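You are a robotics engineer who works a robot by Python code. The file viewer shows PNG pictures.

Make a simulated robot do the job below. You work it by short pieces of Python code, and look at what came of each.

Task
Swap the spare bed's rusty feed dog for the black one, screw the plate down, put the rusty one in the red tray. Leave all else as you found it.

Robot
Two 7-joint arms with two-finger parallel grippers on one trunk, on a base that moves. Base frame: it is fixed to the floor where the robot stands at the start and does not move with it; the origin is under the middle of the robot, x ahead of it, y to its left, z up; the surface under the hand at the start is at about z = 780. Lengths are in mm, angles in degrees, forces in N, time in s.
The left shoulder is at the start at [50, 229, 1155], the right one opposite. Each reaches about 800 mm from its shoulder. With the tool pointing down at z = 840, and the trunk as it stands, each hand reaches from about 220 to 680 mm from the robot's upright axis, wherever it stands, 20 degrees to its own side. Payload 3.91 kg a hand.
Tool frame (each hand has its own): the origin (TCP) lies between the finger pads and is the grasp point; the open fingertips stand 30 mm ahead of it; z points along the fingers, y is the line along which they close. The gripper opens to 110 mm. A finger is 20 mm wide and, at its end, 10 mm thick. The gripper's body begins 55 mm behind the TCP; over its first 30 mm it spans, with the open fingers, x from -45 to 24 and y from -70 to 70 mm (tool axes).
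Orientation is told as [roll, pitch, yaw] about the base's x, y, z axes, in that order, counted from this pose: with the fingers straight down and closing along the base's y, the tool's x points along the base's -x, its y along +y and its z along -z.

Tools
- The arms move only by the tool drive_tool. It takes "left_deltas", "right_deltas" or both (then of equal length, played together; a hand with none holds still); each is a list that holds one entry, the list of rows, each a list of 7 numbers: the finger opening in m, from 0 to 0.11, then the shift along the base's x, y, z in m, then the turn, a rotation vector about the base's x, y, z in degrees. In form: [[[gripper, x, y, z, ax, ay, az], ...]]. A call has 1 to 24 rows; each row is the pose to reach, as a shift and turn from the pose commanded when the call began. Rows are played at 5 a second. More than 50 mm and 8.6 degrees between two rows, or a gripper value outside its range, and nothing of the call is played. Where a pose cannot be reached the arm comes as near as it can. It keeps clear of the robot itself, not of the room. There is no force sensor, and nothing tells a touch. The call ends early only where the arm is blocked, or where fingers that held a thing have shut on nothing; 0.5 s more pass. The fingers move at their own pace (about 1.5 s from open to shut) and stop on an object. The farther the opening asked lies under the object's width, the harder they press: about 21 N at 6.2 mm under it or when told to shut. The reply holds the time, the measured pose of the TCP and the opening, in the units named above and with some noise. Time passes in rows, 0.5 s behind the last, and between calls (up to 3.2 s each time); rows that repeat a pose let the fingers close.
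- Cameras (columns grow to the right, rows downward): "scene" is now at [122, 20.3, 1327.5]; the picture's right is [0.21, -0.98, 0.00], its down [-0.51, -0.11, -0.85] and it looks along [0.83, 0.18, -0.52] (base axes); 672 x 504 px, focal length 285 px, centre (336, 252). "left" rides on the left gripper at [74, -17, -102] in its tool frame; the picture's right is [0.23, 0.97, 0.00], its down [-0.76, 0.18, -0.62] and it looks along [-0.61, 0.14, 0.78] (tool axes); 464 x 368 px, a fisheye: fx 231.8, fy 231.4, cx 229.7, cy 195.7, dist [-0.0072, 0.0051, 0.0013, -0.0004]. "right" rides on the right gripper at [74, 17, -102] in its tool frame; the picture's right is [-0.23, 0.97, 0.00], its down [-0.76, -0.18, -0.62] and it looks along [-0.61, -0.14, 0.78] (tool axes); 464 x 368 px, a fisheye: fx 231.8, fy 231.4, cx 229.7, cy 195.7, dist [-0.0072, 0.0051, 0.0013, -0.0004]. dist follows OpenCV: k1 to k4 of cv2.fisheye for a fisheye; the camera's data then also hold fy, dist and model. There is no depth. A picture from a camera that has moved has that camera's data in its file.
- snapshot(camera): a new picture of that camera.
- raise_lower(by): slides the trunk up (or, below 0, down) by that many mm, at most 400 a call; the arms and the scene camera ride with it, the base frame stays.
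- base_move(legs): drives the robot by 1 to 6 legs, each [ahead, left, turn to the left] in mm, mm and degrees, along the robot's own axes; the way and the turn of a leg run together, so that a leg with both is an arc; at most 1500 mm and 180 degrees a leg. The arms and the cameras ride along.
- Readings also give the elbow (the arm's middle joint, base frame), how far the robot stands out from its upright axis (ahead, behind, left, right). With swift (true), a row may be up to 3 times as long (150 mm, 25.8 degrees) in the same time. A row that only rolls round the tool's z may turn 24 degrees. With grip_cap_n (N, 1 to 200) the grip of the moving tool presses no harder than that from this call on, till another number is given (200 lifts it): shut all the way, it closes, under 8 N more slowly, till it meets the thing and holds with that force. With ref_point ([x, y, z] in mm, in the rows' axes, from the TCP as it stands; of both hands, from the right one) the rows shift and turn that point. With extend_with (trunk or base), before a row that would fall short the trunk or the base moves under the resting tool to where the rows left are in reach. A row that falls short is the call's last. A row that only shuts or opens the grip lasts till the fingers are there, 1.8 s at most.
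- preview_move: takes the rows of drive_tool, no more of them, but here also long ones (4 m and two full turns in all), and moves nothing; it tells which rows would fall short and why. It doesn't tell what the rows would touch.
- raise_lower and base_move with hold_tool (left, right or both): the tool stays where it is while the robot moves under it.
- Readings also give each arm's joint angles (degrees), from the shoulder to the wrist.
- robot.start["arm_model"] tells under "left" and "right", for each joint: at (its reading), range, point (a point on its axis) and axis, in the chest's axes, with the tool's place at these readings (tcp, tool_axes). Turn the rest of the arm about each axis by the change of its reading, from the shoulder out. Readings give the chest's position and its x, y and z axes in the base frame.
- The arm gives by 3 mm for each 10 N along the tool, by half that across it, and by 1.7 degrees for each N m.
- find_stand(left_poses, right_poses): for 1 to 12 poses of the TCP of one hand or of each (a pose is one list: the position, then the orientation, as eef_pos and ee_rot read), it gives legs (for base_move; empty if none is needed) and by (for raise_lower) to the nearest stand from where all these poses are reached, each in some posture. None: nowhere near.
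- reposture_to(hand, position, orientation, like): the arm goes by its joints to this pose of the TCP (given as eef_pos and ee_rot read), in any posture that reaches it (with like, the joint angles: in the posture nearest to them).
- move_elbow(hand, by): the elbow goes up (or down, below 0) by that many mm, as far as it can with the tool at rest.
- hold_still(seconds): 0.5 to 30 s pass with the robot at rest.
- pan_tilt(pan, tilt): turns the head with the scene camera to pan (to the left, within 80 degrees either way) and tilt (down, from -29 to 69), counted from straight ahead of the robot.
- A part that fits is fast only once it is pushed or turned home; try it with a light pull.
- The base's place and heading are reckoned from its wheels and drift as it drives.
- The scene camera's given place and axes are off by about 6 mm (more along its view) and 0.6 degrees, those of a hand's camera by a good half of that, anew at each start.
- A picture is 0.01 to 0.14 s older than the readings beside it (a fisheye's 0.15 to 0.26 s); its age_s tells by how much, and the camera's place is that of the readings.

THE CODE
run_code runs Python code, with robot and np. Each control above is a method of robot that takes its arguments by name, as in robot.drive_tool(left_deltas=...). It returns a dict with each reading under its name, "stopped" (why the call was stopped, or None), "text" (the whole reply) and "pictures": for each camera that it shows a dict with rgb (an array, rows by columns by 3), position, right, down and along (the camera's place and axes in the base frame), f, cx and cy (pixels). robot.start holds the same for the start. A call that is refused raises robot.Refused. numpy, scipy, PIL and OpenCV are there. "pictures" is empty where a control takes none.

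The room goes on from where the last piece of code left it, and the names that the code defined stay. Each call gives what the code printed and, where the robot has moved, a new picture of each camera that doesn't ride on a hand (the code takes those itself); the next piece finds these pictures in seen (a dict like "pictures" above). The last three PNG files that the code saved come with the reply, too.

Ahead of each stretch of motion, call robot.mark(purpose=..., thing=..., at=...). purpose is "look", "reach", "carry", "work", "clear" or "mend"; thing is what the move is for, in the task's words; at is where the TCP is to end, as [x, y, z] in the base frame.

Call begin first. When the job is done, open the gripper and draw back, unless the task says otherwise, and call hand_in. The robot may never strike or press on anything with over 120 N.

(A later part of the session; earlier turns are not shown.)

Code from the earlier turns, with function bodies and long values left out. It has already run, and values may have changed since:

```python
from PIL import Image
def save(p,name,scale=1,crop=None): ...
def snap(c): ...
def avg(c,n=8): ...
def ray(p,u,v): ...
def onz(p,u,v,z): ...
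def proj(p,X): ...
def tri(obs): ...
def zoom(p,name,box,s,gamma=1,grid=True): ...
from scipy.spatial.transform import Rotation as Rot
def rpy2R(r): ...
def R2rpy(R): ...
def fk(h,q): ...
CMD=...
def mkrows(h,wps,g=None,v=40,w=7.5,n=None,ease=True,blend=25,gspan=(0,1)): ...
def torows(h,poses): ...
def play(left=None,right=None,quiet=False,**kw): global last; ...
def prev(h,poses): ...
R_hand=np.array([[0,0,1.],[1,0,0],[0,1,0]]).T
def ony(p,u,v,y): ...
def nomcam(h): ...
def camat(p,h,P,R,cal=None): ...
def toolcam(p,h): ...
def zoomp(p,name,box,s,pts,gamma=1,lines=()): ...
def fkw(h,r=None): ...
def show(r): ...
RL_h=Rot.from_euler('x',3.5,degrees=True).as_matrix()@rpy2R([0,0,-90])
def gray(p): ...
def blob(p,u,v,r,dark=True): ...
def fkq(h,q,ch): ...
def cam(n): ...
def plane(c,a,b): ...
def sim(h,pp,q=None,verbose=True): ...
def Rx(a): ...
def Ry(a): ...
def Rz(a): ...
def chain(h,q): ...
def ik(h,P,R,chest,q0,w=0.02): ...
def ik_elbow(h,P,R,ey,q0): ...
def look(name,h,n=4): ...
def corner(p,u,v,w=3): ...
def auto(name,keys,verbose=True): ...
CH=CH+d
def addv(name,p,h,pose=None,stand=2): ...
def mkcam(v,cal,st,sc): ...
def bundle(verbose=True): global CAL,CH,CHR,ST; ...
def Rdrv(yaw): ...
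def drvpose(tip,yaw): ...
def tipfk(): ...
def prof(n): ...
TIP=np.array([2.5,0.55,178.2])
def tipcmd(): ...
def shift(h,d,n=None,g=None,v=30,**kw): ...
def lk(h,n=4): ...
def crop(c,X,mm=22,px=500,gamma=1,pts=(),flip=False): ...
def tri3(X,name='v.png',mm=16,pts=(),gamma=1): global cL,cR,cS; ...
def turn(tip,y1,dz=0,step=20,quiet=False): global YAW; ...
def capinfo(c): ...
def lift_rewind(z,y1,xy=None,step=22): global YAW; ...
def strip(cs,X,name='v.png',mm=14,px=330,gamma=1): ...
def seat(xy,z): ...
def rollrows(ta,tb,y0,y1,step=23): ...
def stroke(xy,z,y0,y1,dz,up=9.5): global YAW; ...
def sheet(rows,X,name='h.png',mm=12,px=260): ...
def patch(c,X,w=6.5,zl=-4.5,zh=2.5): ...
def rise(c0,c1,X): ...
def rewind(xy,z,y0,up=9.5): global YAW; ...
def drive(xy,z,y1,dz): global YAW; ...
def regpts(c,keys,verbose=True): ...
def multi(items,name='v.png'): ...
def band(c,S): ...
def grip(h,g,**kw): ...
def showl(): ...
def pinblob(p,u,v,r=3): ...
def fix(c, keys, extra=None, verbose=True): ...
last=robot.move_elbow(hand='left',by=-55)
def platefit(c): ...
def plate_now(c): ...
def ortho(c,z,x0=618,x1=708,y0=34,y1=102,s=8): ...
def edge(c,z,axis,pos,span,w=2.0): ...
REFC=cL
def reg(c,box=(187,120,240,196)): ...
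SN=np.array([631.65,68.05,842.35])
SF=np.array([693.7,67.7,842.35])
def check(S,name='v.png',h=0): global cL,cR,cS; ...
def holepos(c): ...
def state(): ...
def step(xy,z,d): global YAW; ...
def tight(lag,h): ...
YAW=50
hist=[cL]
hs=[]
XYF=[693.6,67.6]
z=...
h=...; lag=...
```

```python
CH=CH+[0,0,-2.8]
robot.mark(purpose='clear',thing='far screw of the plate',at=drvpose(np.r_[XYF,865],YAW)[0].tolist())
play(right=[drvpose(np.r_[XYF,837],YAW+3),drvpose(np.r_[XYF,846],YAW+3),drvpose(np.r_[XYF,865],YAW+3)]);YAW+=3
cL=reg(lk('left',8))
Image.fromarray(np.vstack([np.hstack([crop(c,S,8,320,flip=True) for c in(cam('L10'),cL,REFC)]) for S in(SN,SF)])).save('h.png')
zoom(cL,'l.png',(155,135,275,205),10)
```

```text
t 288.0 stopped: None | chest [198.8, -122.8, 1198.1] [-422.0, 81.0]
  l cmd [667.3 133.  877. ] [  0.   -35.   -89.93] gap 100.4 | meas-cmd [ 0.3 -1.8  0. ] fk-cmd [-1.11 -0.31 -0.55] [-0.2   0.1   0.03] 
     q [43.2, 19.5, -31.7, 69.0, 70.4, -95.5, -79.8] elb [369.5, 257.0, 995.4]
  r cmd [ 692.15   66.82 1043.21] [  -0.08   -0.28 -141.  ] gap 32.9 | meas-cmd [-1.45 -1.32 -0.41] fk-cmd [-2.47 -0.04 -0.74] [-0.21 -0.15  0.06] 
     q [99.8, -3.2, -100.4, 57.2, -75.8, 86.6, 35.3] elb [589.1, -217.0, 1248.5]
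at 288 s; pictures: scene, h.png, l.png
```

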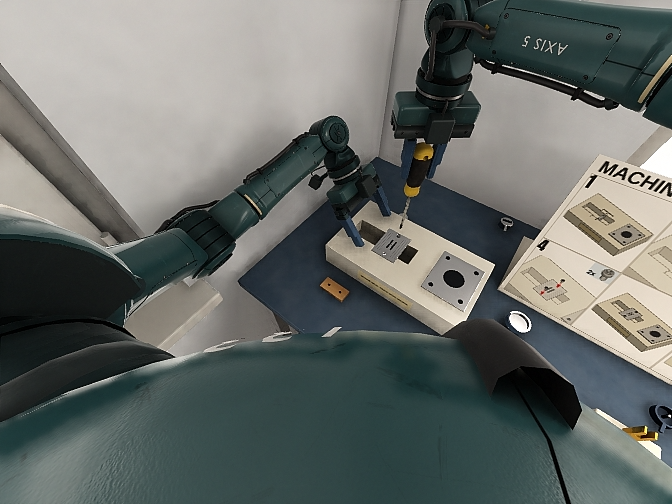

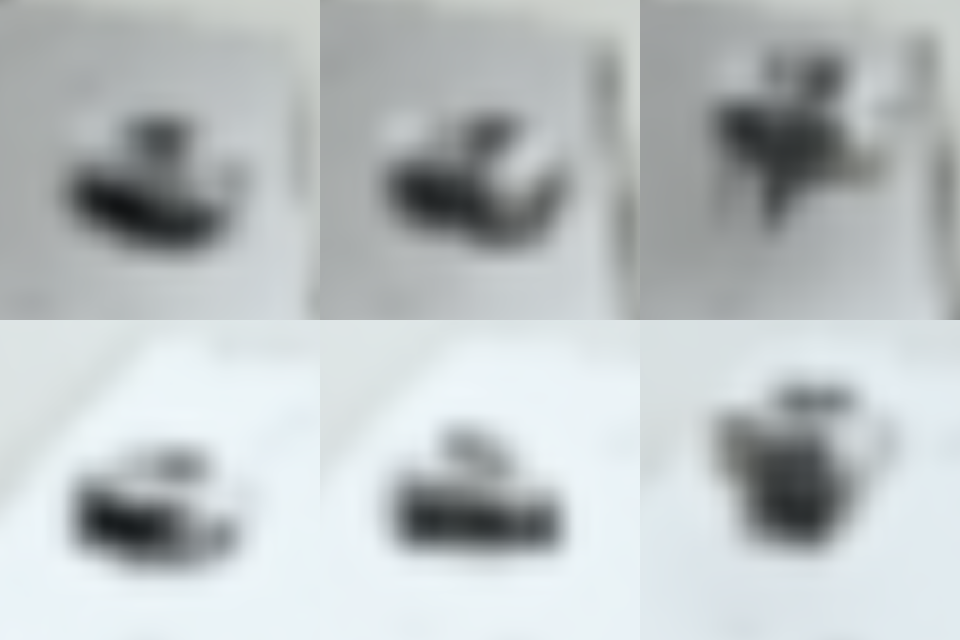

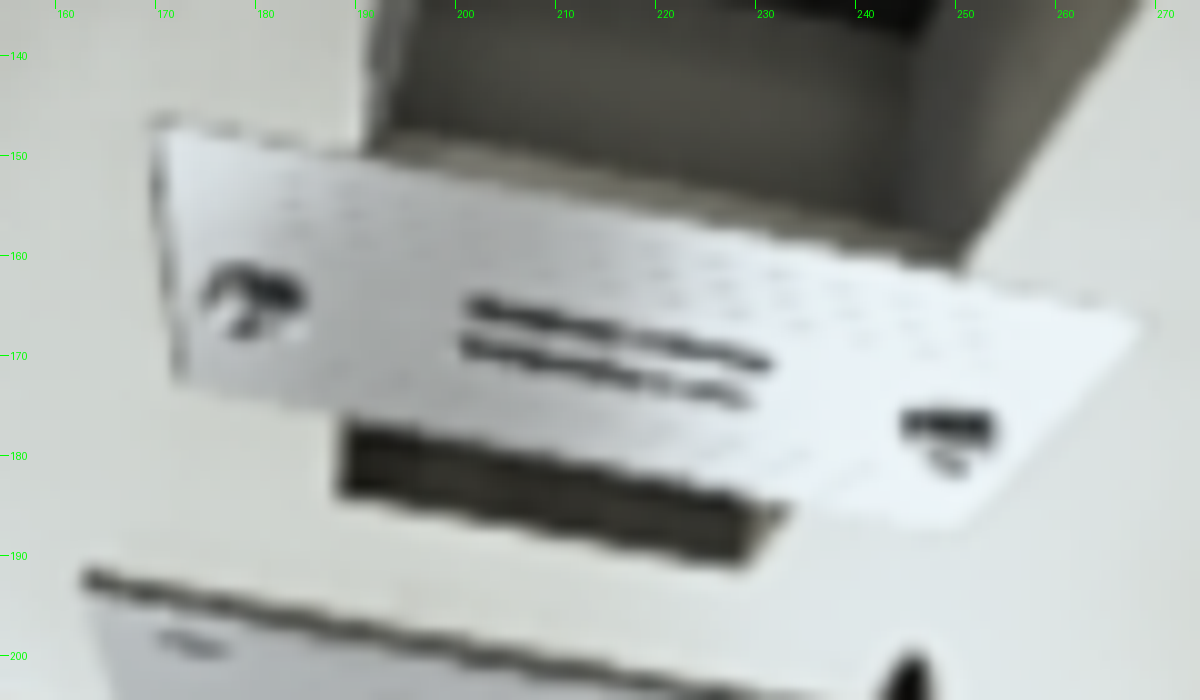

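```python
R0_=CMD['right'][1];t0=tipcmd();Rend=Ry(1.5)@R_hand;Pend=np.array([650,-110,950.]);t1=Pend+Rend@TIP
roll=YAW+90
Rm=Rend@Rz(-roll);rv=Rot.from_matrix(Rm@R0_.T).as_rotvec();print(np.degrees(rv))
pr=[]
for s in prof(16):
    R=Rot.from_rotvec(rv*s).as_matrix()@R0_@Rz(roll*s); t=t0+(t1-t0)*s+np.array([0,-20,0])*np.sin(np.pi*s)
    pr.append((t-R@TIP,R,0))
sim('right',pr);r=robot.preview_move(right_deltas=torows('right',pr));print(r['text'])
if 'every row' in r['text']:
    robot.mark(purpose='carry',thing='screwdriver',at=Pend.tolist())
    play(right=pr)
    for wp in ([([660,85,900],Rx(-18)@rpy2R([0,0,-90])),([651,30,940],Rx(-4)@rpy2R([0,0,-90])),([650,-58,976],RL_h)],[([662,95,884],Rx(-14)@rpy2R([0,0,-90])),([652,45,925],Rx(-2)@rpy2R([0,0,-90])),([650,-58,976],RL_h)]):
        pl=mkrows('left',wp);sim('left',pl)
        for p,R,g in pl: print((p+R@[-45,0,-55])[1:].round(),(p+R@[24,0,-55])[1:].round(),end=' | ')
        print()
    cR=lk('right');save(cR,'r.png',2)
```

```text
[90.11  0.96 -1.39]
right rows 16 q [  21.   48.  -44.   99.  -32.   39. -100.] err 0.0 elbow end [ 453. -522. 1001.] max y -241.0 min z 1001.0
every row is in reach
t 291.6 stopped: None | chest [198.9, -122.8, 1198.1] [-422.0, 81.0]
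  l cmd [667.3 133.  877. ] [  0.   -35.   -89.93] gap 100.4 | meas-cmd [ 0.4 -1.8 -0.2] fk-cmd [-1.11 -0.31 -0.55] [-0.2   0.1   0.03] 
     q [43.2, 19.5, -31.7, 69.0, 70.4, -95.5, -79.8] elb [369.5, 257.0, 995.4]
  r cmd [ 650. -110.  950.] [-90.   88.5 180. ] gap 32.9 | meas-cmd [-1.  -0.5 -1.3] fk-cmd [-1.28 -0.07 -1.73] [0.   0.17 0.1 ] 
     q [22.2, 49.1, -46.7, 99.4, -29.5, 38.7, -102.0] elb [454.6, -523.0, 1009.9]
left rows 9 q [  63.   -4.  -61.   78.   53. -114.  -38.] err 0.0 elbow end [ 465.  147. 1068.] max y 255.0 min z 995.0
[114. 952.] [173. 916.] | [ 88. 959.] [151. 930.] | [ 62. 966.] [127. 943.] | [ 30. 980.] [ 97. 965.] | [ -3. 994.] [ 66. 987.] | [ -37. 1006.] [  32. 1004.] | [ -72. 1017.] [  -3. 1018.] | [ -96. 1025.] [ -27. 1028.] | [-106. 1028.] [ -37. 1032.] | 
left rows 9 q [  63.   -4.  -61.   78.   53. -114.  -38.] err 0.0 elbow end [ 465.  147. 1068.] max y 256.0 min z 995.0
[117. 949.] [175. 913.] | [ 94. 949.] [157. 921.] | [ 73. 949.] [139. 929.] | [ 41. 961.] [109. 950.] | [  4. 981.] [ 73. 978.] | [-33. 997.] [ 36. 996.] | [ -70. 1012.] [  -1. 1014.] | [ -95. 1023.] [ -26. 1027.] | [-106. 1028.] [ -37. 1032.] |
at 292 s; pictures: scene, r.png
```

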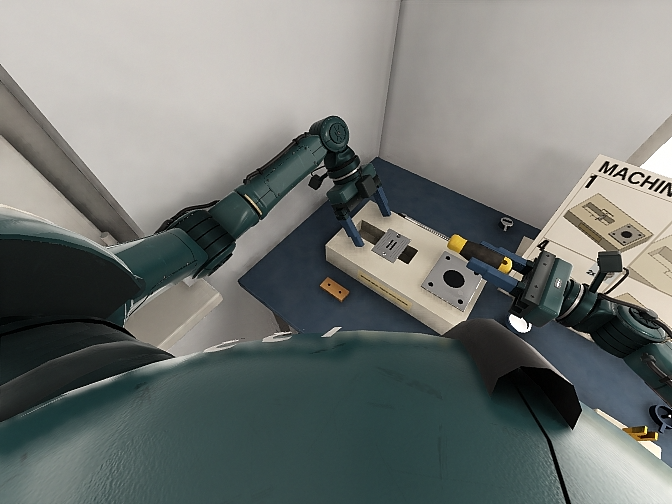

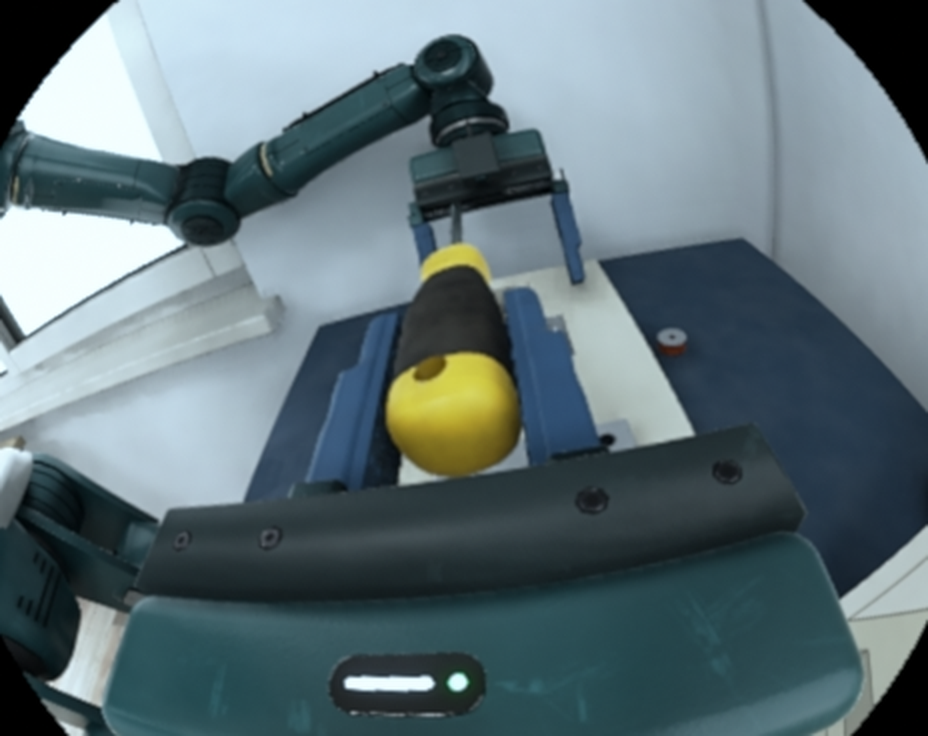

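```python
PLt=np.array([648.6,-59,971.])
pl=mkrows('left',[([660,90,910],Rx(-20)@rpy2R([0,0,-90])),([650,30,950],Rx(-4)@rpy2R([0,0,-90])),(PLt,RL_h)],g=52,gspan=(.45,1),v=32)
sim('left',pl);r=robot.preview_move(left_deltas=torows('left',pl));print(r['text'])
if 'every row' in r['text']:
    robot.mark(purpose='reach',thing='screwdriver',at=PLt.tolist())
    play(left=pl);cL=lk('left');cR=lk('right')
    multi([(cam('L7'),(228,170),70,4.5,.7),(cL,(228,170),70,4.5,.7)]);multi([(cam('R7'),(228,150),60,5,.7),(cR,(228,150),60,5,.7)],'h.png')
```

```text
left rows 9 q [  62.   -4.  -60.   78.   51. -114.  -38.] err 0.0 elbow end [ 463.  145. 1063.] max y 256.0 min z 996.0
every row is in reach
t 293.8 stopped: None | chest [197.8, -123.3, 1201.8] [-422.0, 81.0]
  l cmd [648.6 -59.  971. ] [  0.    3.5 -90. ] gap 52.3 | meas-cmd [ 1.3 -0.7 -0.2] fk-cmd [ 0.26 -0.16 -3.51] [0.01 0.02 0.23] 
     q [74.2, 0.7, -77.1, 78.1, 69.9, -101.7, -31.2] elb [481.2, 173.0, 1121.1]
  r cmd [ 650. -110.  950.] [-90.   88.5 180. ] gap 32.9 | meas-cmd [-1.2 -0.2 -1.3] fk-cmd [-1.36  0.11 -3.62] [-0.03  0.13  0.15] 
     q [22.1, 48.9, -46.7, 99.1, -29.6, 38.9, -102.2] elb [458.4, -524.4, 1008.5]
box (158, 100) s 4.5 x0 0
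box (158, 100) s 4.5 x0 630
box (168, 90) s 5 x0 0
box (168, 90) s 5 x0 600
at 294 s; pictures: scene, v.png, h.png
```

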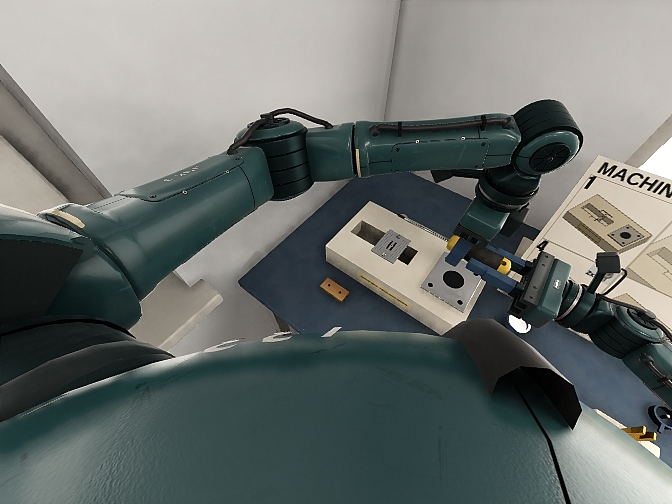

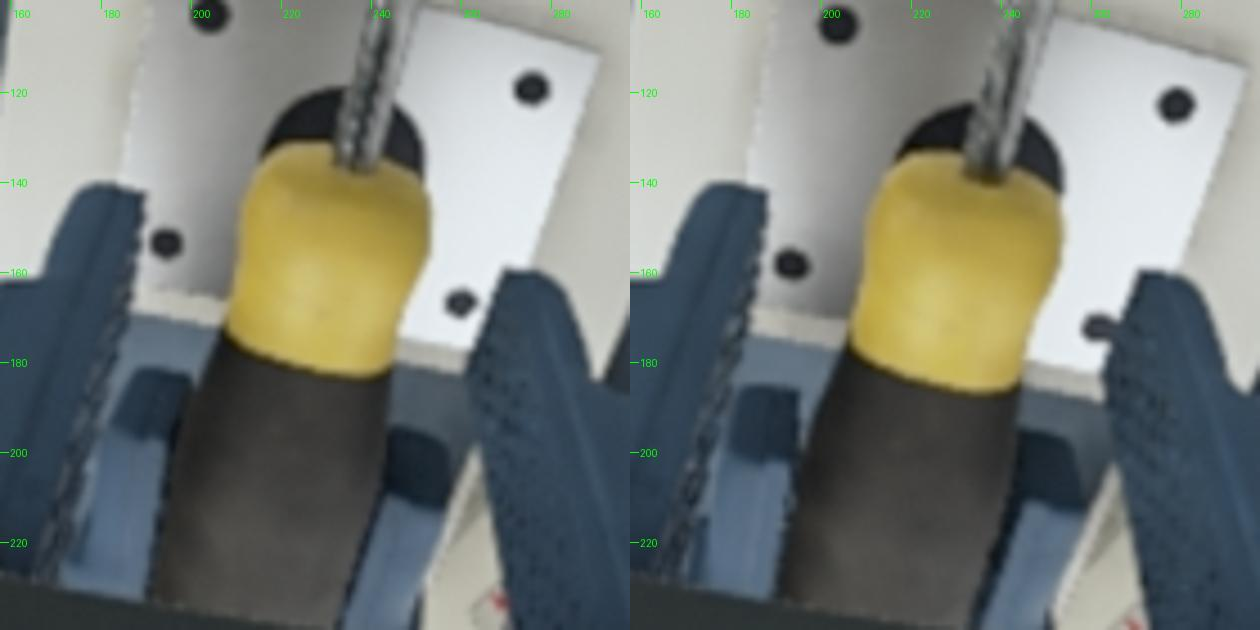

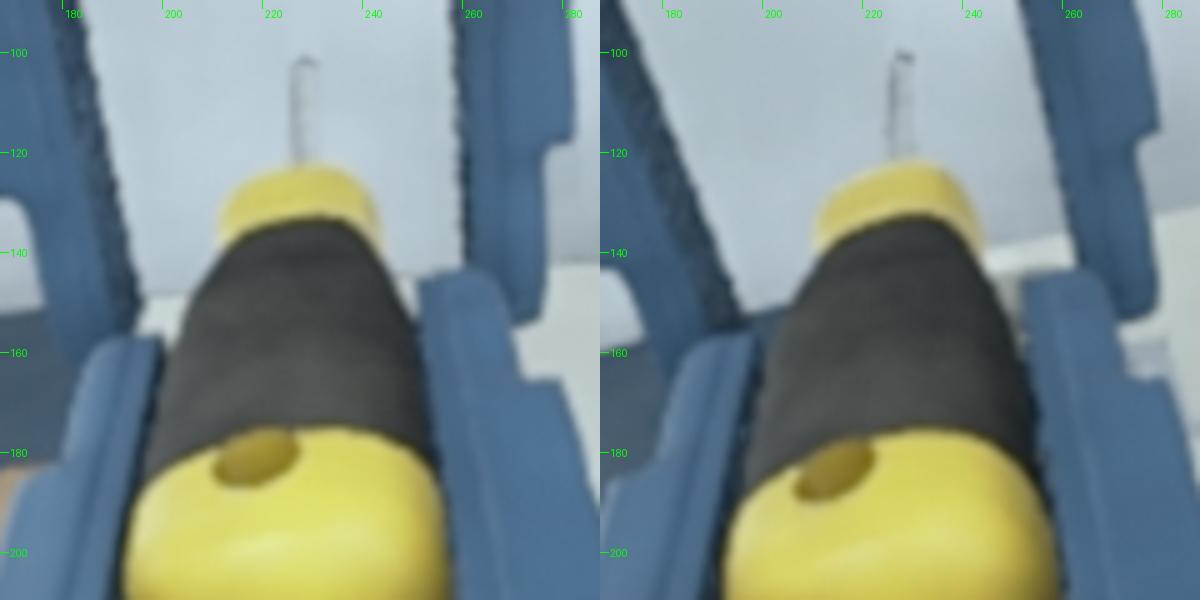

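```python
CH=CH+[0,0,2.8]
grip('left',0,quiet=True);showl()
if 24<last['left_finger_gap']<31:
    robot.mark(purpose='clear',thing='screwdriver',at=[620,-205,990])
    grip('right',60,quiet=True)
    play(right=mkrows('right',[([650,-180,950],None),([620,-205,990],None)],v=30))
cL=lk('left');cR=lk('right');save(cR,'r.png',2)
multi([(cam('L5'),(228,130),110,3,.7),(cL,(228,130),110,3,.7)])
```

```text
t 294.5 L fk [648.99 -59.8  970.06] [ -0.03   3.44 -89.73] cmd [648.6 -59.  971. ] gap 27.7 elb [481.2, 173.0, 1121.1] j6 -101.7
t 297.0 stopped: None | chest [199.0, -124.1, 1202.0] [-422.0, 81.0]
  l cmd [648.6 -59.  971. ] [  0.    3.5 -90. ] gap 27.7 | meas-cmd [ 2.  -1.2  0.3] fk-cmd [ 0.47  0.37 -1.06] [0.05 0.09 0.37] 
     q [74.1, 0.7, -77.0, 78.0, 69.8, -101.8, -31.2] elb [481.2, 173.0, 1121.1]
  r cmd [ 620. -205.  990.] [-90.   88.5 180. ] gap 59.9 | meas-cmd [-1.5 -1.3  3.3] fk-cmd [-0.58  0.22  3.28] [-0.12  0.15  0.03] 
     q [7.4, 68.1, -33.8, 110.5, -15.1, 44.2, -109.2] elb [412.3, -597.0, 1079.2]
box (118, 20) s 3 x0 0
box (118, 20) s 3 x0 660
at 297 s; pictures: scene, r.png, v.png
```

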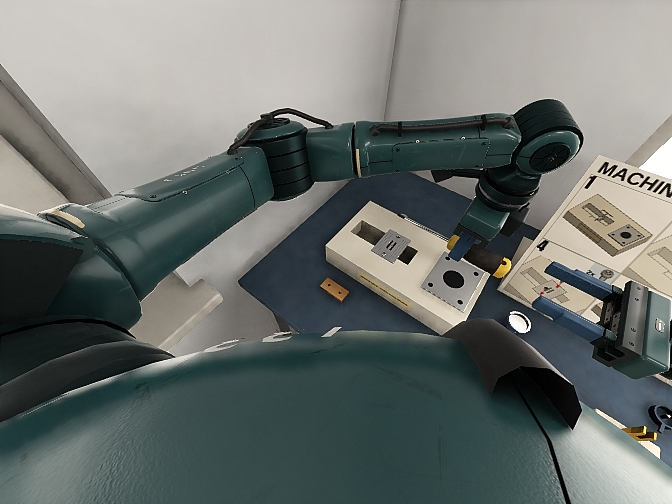

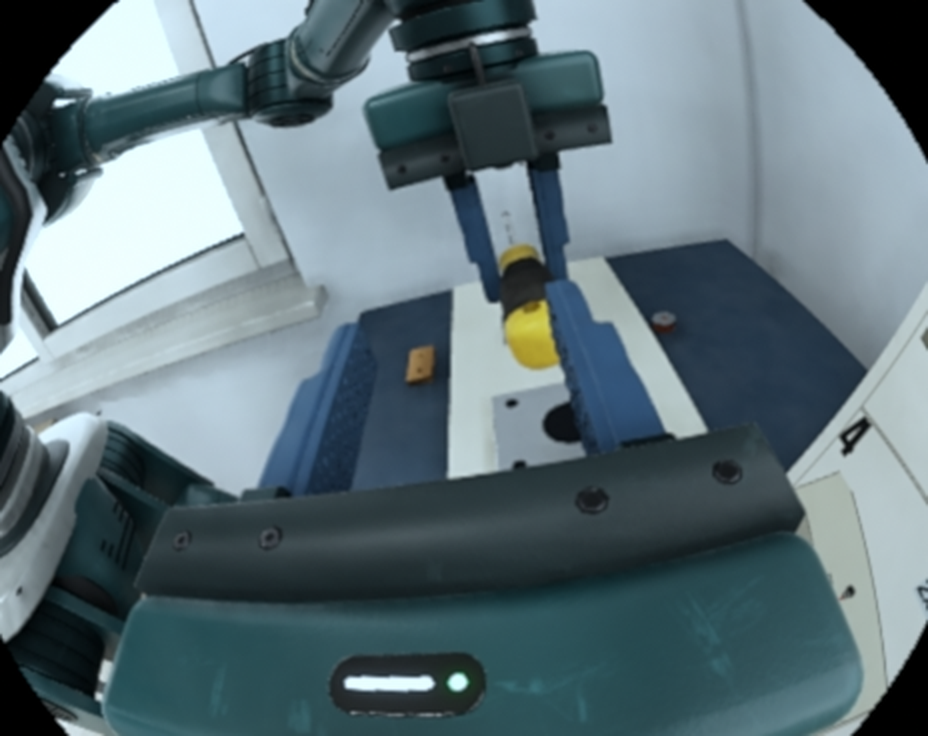

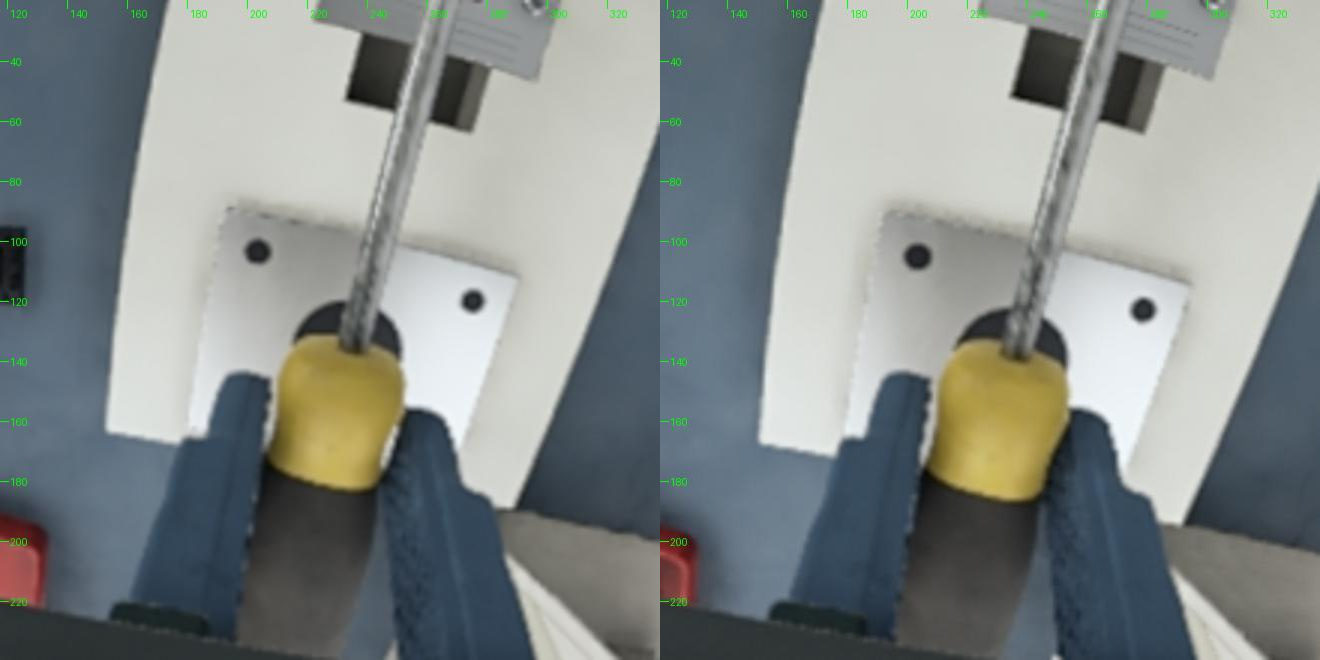

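```python
robot.mark(purpose='carry',thing='screwdriver',at=[885,40,814])
r=robot.base_move(legs=[[33,0,-24]],hold_tool='left');last=r;print(r['text'])
CH=np.array(r['chest position'],float)+[0,0,-.6];ax=r['chest axes'][0];CHR=Rz(np.degrees(np.arctan2(ax[1],ax[0]))+.1)
for h in CMD: CMD[h][0],CMD[h][1]=fkw(h)
cL=fix(lk('left'),['hNL','hFL','bob','tNR','tFR'])
for tilt in (0,3,5):
    Rsd=Ry(-tilt)@rpy2R([0,0,-86.5]);Psd=np.array([886-.4*tilt,40,814.])
    pl=mkrows('left',[([840,25,905],Rsd),(Psd+[0,0,45],None),(Psd+[0,0,10],None)],v=36)
    sim('left',pl+[(Psd,Rsd,0)]);print(tilt,robot.preview_move(left_deltas=torows('left',pl+[(Psd-[0,0,3],Rsd,0)]))['text'][:200])
```

```text
time: 300.9
left_eef_pos: [649.5, -62.0, 969.8]
left_ee_rot: [0.1, 3.5, -90.2]
left_finger_gap: 27.6
left_joint angles: [65.8, 34.1, -69.3, 111.8, 72.8, -106.5, -9.3]
left_elbow: [582.8, 216.3, 1097.0]
right_eef_pos: [582.2, -369.7, 992.6]
right_ee_rot: [-86.6, 88.3, 159.1]
right_finger_gap: 59.9
right_joint angles: [7.4, 68.0, -33.8, 110.4, -15.2, 44.3, -109.2]
right_elbow: [233.6, -637.3, 1075.8]
trunk travel left (down, up): [-421.0, 82.0]
robot x, y, heading: [229.4, -124.7, -8.8]
stands out: [463.0, 295.0, 454.0, 583.0]
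chest position: [231.6, -121.9, 1201.9]
chest axes: [[0.9877, -0.1561, -0.0003], [0.1561, 0.9877, 0.0], [0.0003, 0.0, 1.0]]
head pan, tilt: [22.0, 54.0]
fix [-1.25 -1.9  -0.4  -0.03  0.   -0.05] rms 0.27 ['hNL', 'hFL', 'bob', 'tNR', 'tFR'] TCP [648.45 -62.23 970.39] [  0.2   3.5 -90.2]
left rows 12 q [ 67.  14. -70.  23.  68. -75. -69.] err 0.0 elbow end [ 606.  108. 1089.] max y 227.0 min z 1089.0
0 every row is in reach
left rows 12 q [ 65.  19. -70.  34.  66. -74. -63.] err 0.0 elbow end [ 600.  135. 1081.] max y 229.0 min z 1081.0
3 every row is in reach
left rows 12 q [ 64.  21. -71.  39.  65. -73. -61.] err 0.0 elbow end [ 597.  148. 1078.] max y 231.0 min z 1078.0
5 every row is in reach
at 301 s; pictures: scene
```

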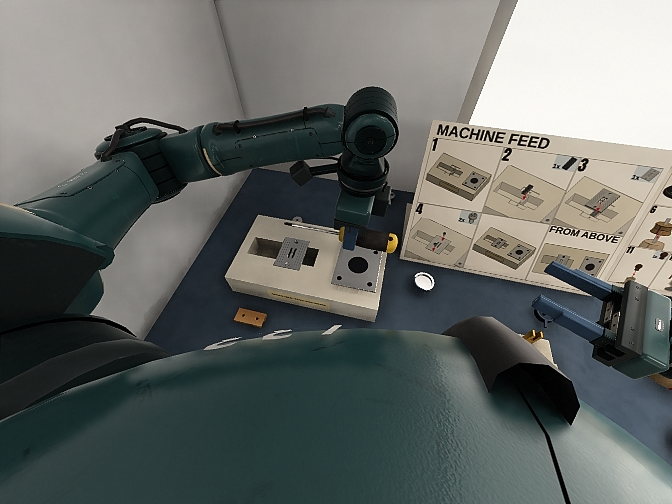

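```python
d=np.array([-1.25,-1.9,-.4]);CH=CH+d
for h in CMD: CMD[h][0]=CMD[h][0]+d
Rsd=Ry(-1)@rpy2R([0,0,-86.5]);Psd=np.array([888.5,40,812.5])
pl=mkrows('left',[([840,25,905],Rsd),(Psd+[0,0,45],None),(Psd+[0,0,12],None)],v=36)+[(Psd+[0,0,k],Rsd,0) for k in(6,2.5,0)]
play(left=pl,quiet=True);showl();cL=lk('left')
multi([(cam('L4'),(180,120),110,3,.7),(cL,(180,120),110,3,.7)])
```

```text
t 304.0 L fk [887.81  39.23 812.31] [  1.1   -0.05 -86.81] cmd [888.5  40.  812.5] gap 27.6 elb [605.9, 108.8, 1087.4] j6 -73.8
box (70, 10) s 3 x0 0
box (70, 10) s 3 x0 660
at 304 s; pictures: scene, v.png
```

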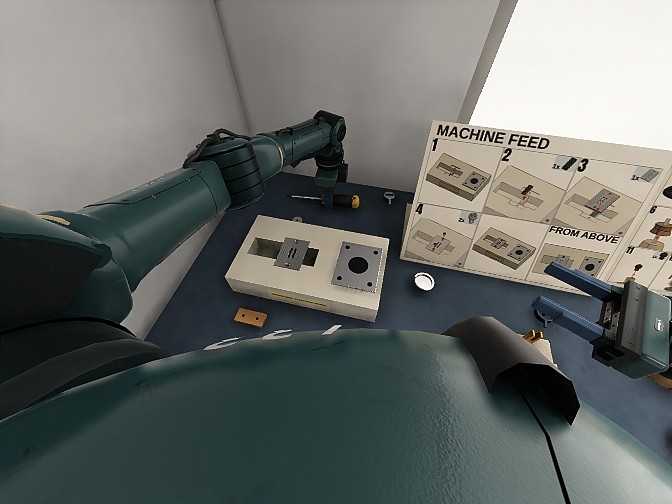

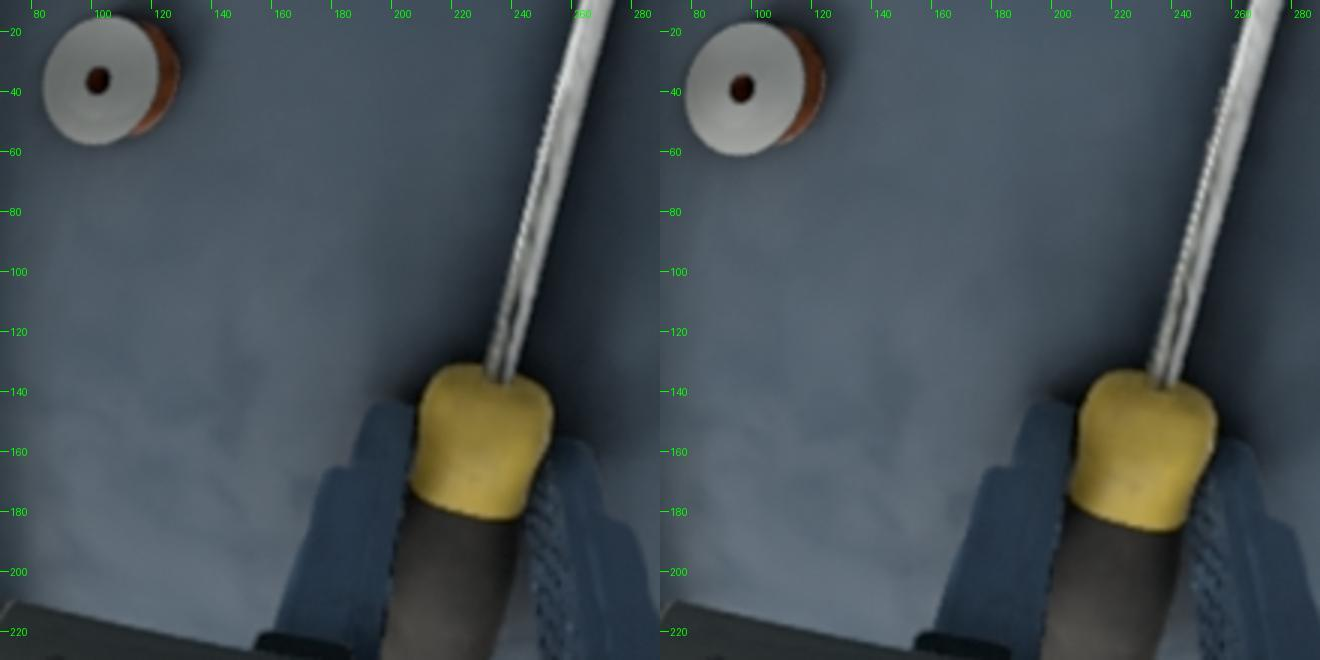

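```python
robot.mark(purpose='clear',thing='screwdriver',at=[775,5,960])
grip('left',52,quiet=True)
pl=mkrows('left',[(Psd+[0,0,55],None),([775,5,960],None)],v=34);sim('left',pl)
play(left=pl)
cL=lk('left',8);cR=lk('right');save(cL,'l.png',2);save(cR,'r.png',2)
multi([(cL,np.array([663,68,840.]),50,9,.8)])
```

```text
left rows 8 q [ 69.  38. -68.  88.  72. -97. -33.] err 0.0 elbow end [ 580.  234. 1116.] max y 234.0 min z 1092.0
t 306.9 stopped: None | chest [231.3, -121.9, 1201.6] [-421.0, 82.0]
  l cmd [775.   5. 960.] [  1.    -0.06 -86.5 ] gap 52.3 | meas-cmd [-0.8  0.3  2.2] fk-cmd [-2.14 -0.74  3.06] [ 0.05 -0.08  0.21] 
     q [69.0, 38.6, -67.7, 88.3, 72.4, -97.4, -32.2] elb [581.6, 238.2, 1114.3]
  r cmd [ 581.62 -370.2   992.66] [-86.32  88.38 159.56] gap 59.9 | meas-cmd [0.38 0.5  0.14] fk-cmd [ 0.08 -0.03  0.22] [ 0.09  0.04 -0.02] 
     q [7.4, 68.0, -33.8, 110.4, -15.1, 44.3, -109.2] elb [233.6, -637.3, 1075.8]
box (82, -17) s 9 x0 0
at 307 s; pictures: scene, l.png, r.png, v.png
```

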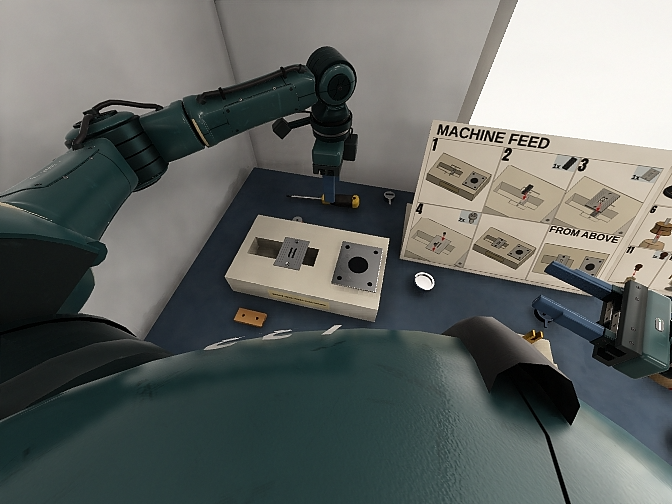

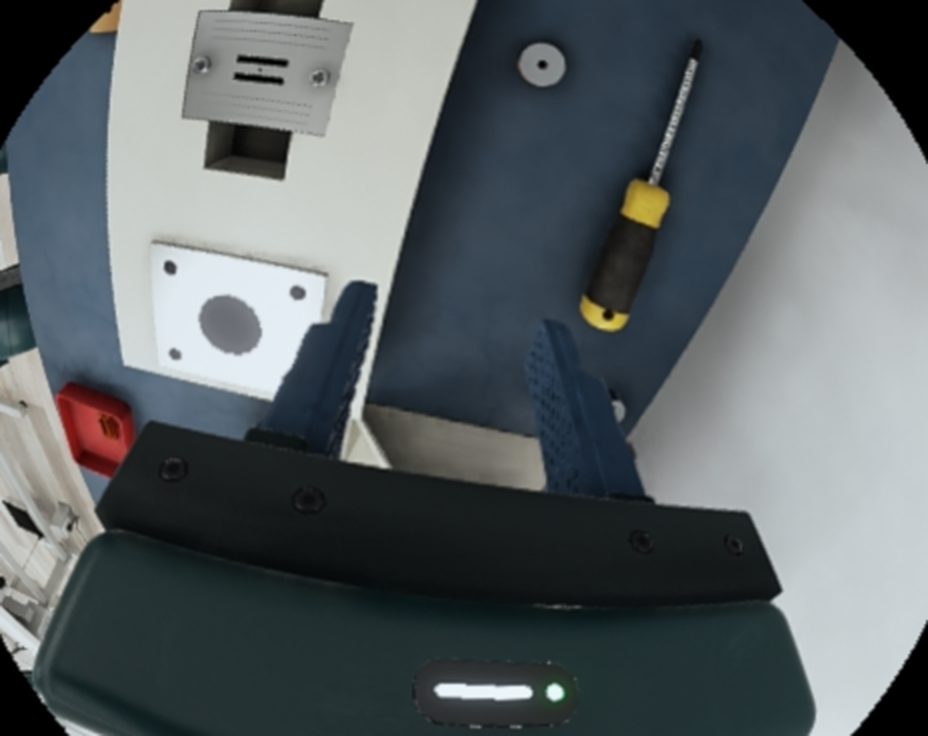

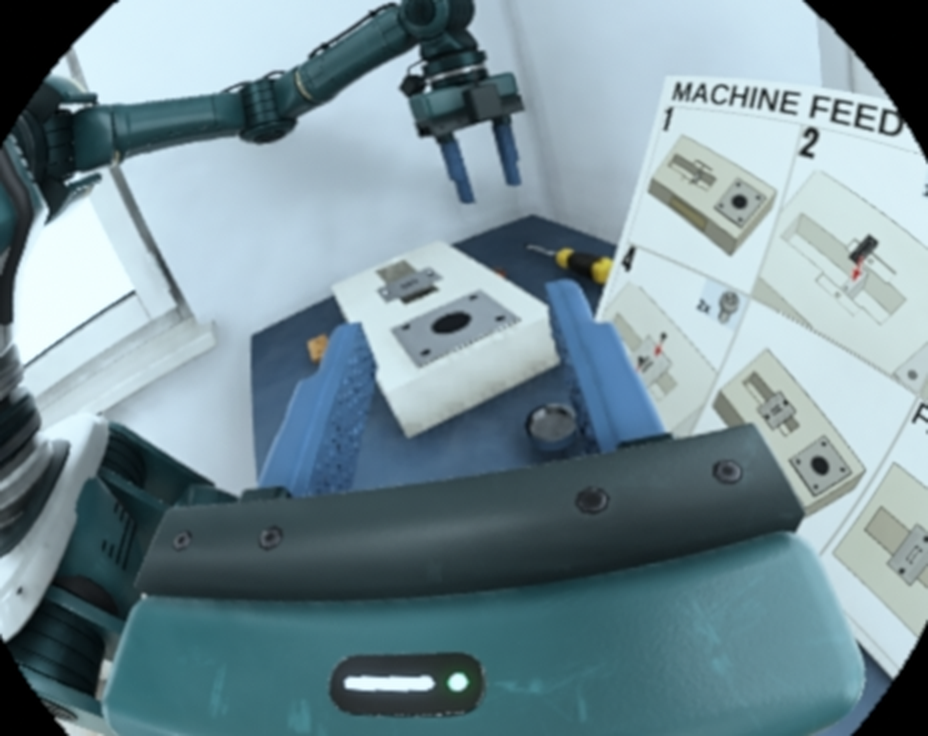

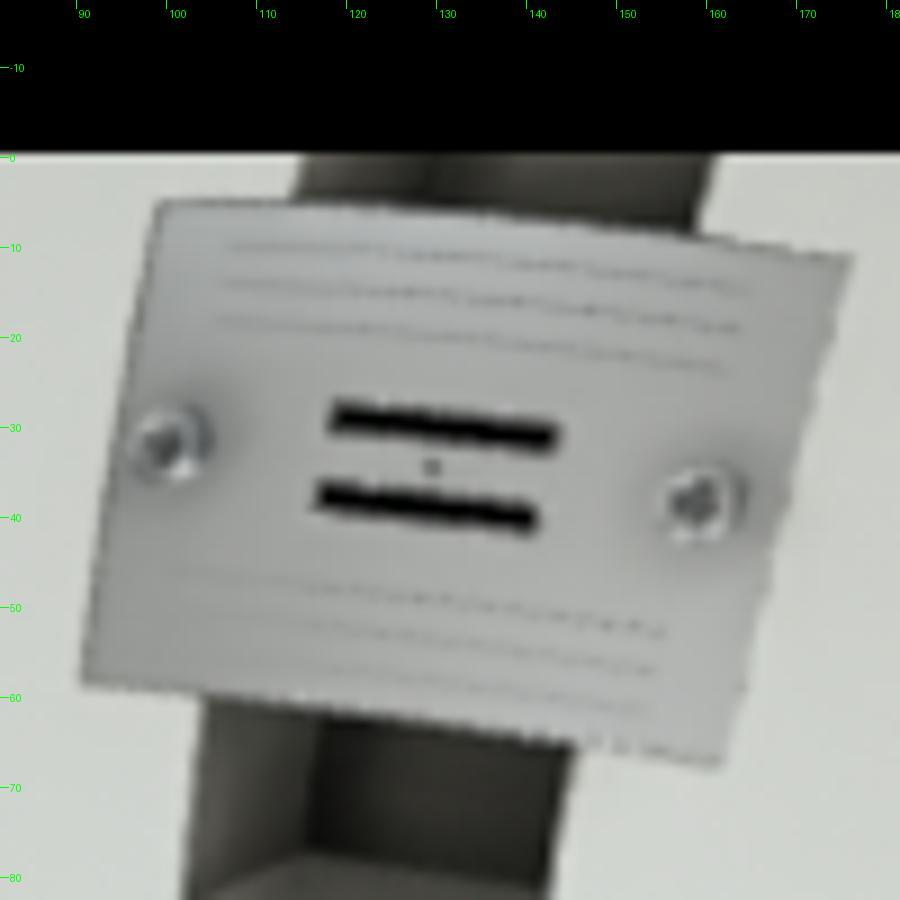

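Request:
hand_in()

```text
Handed in.
```

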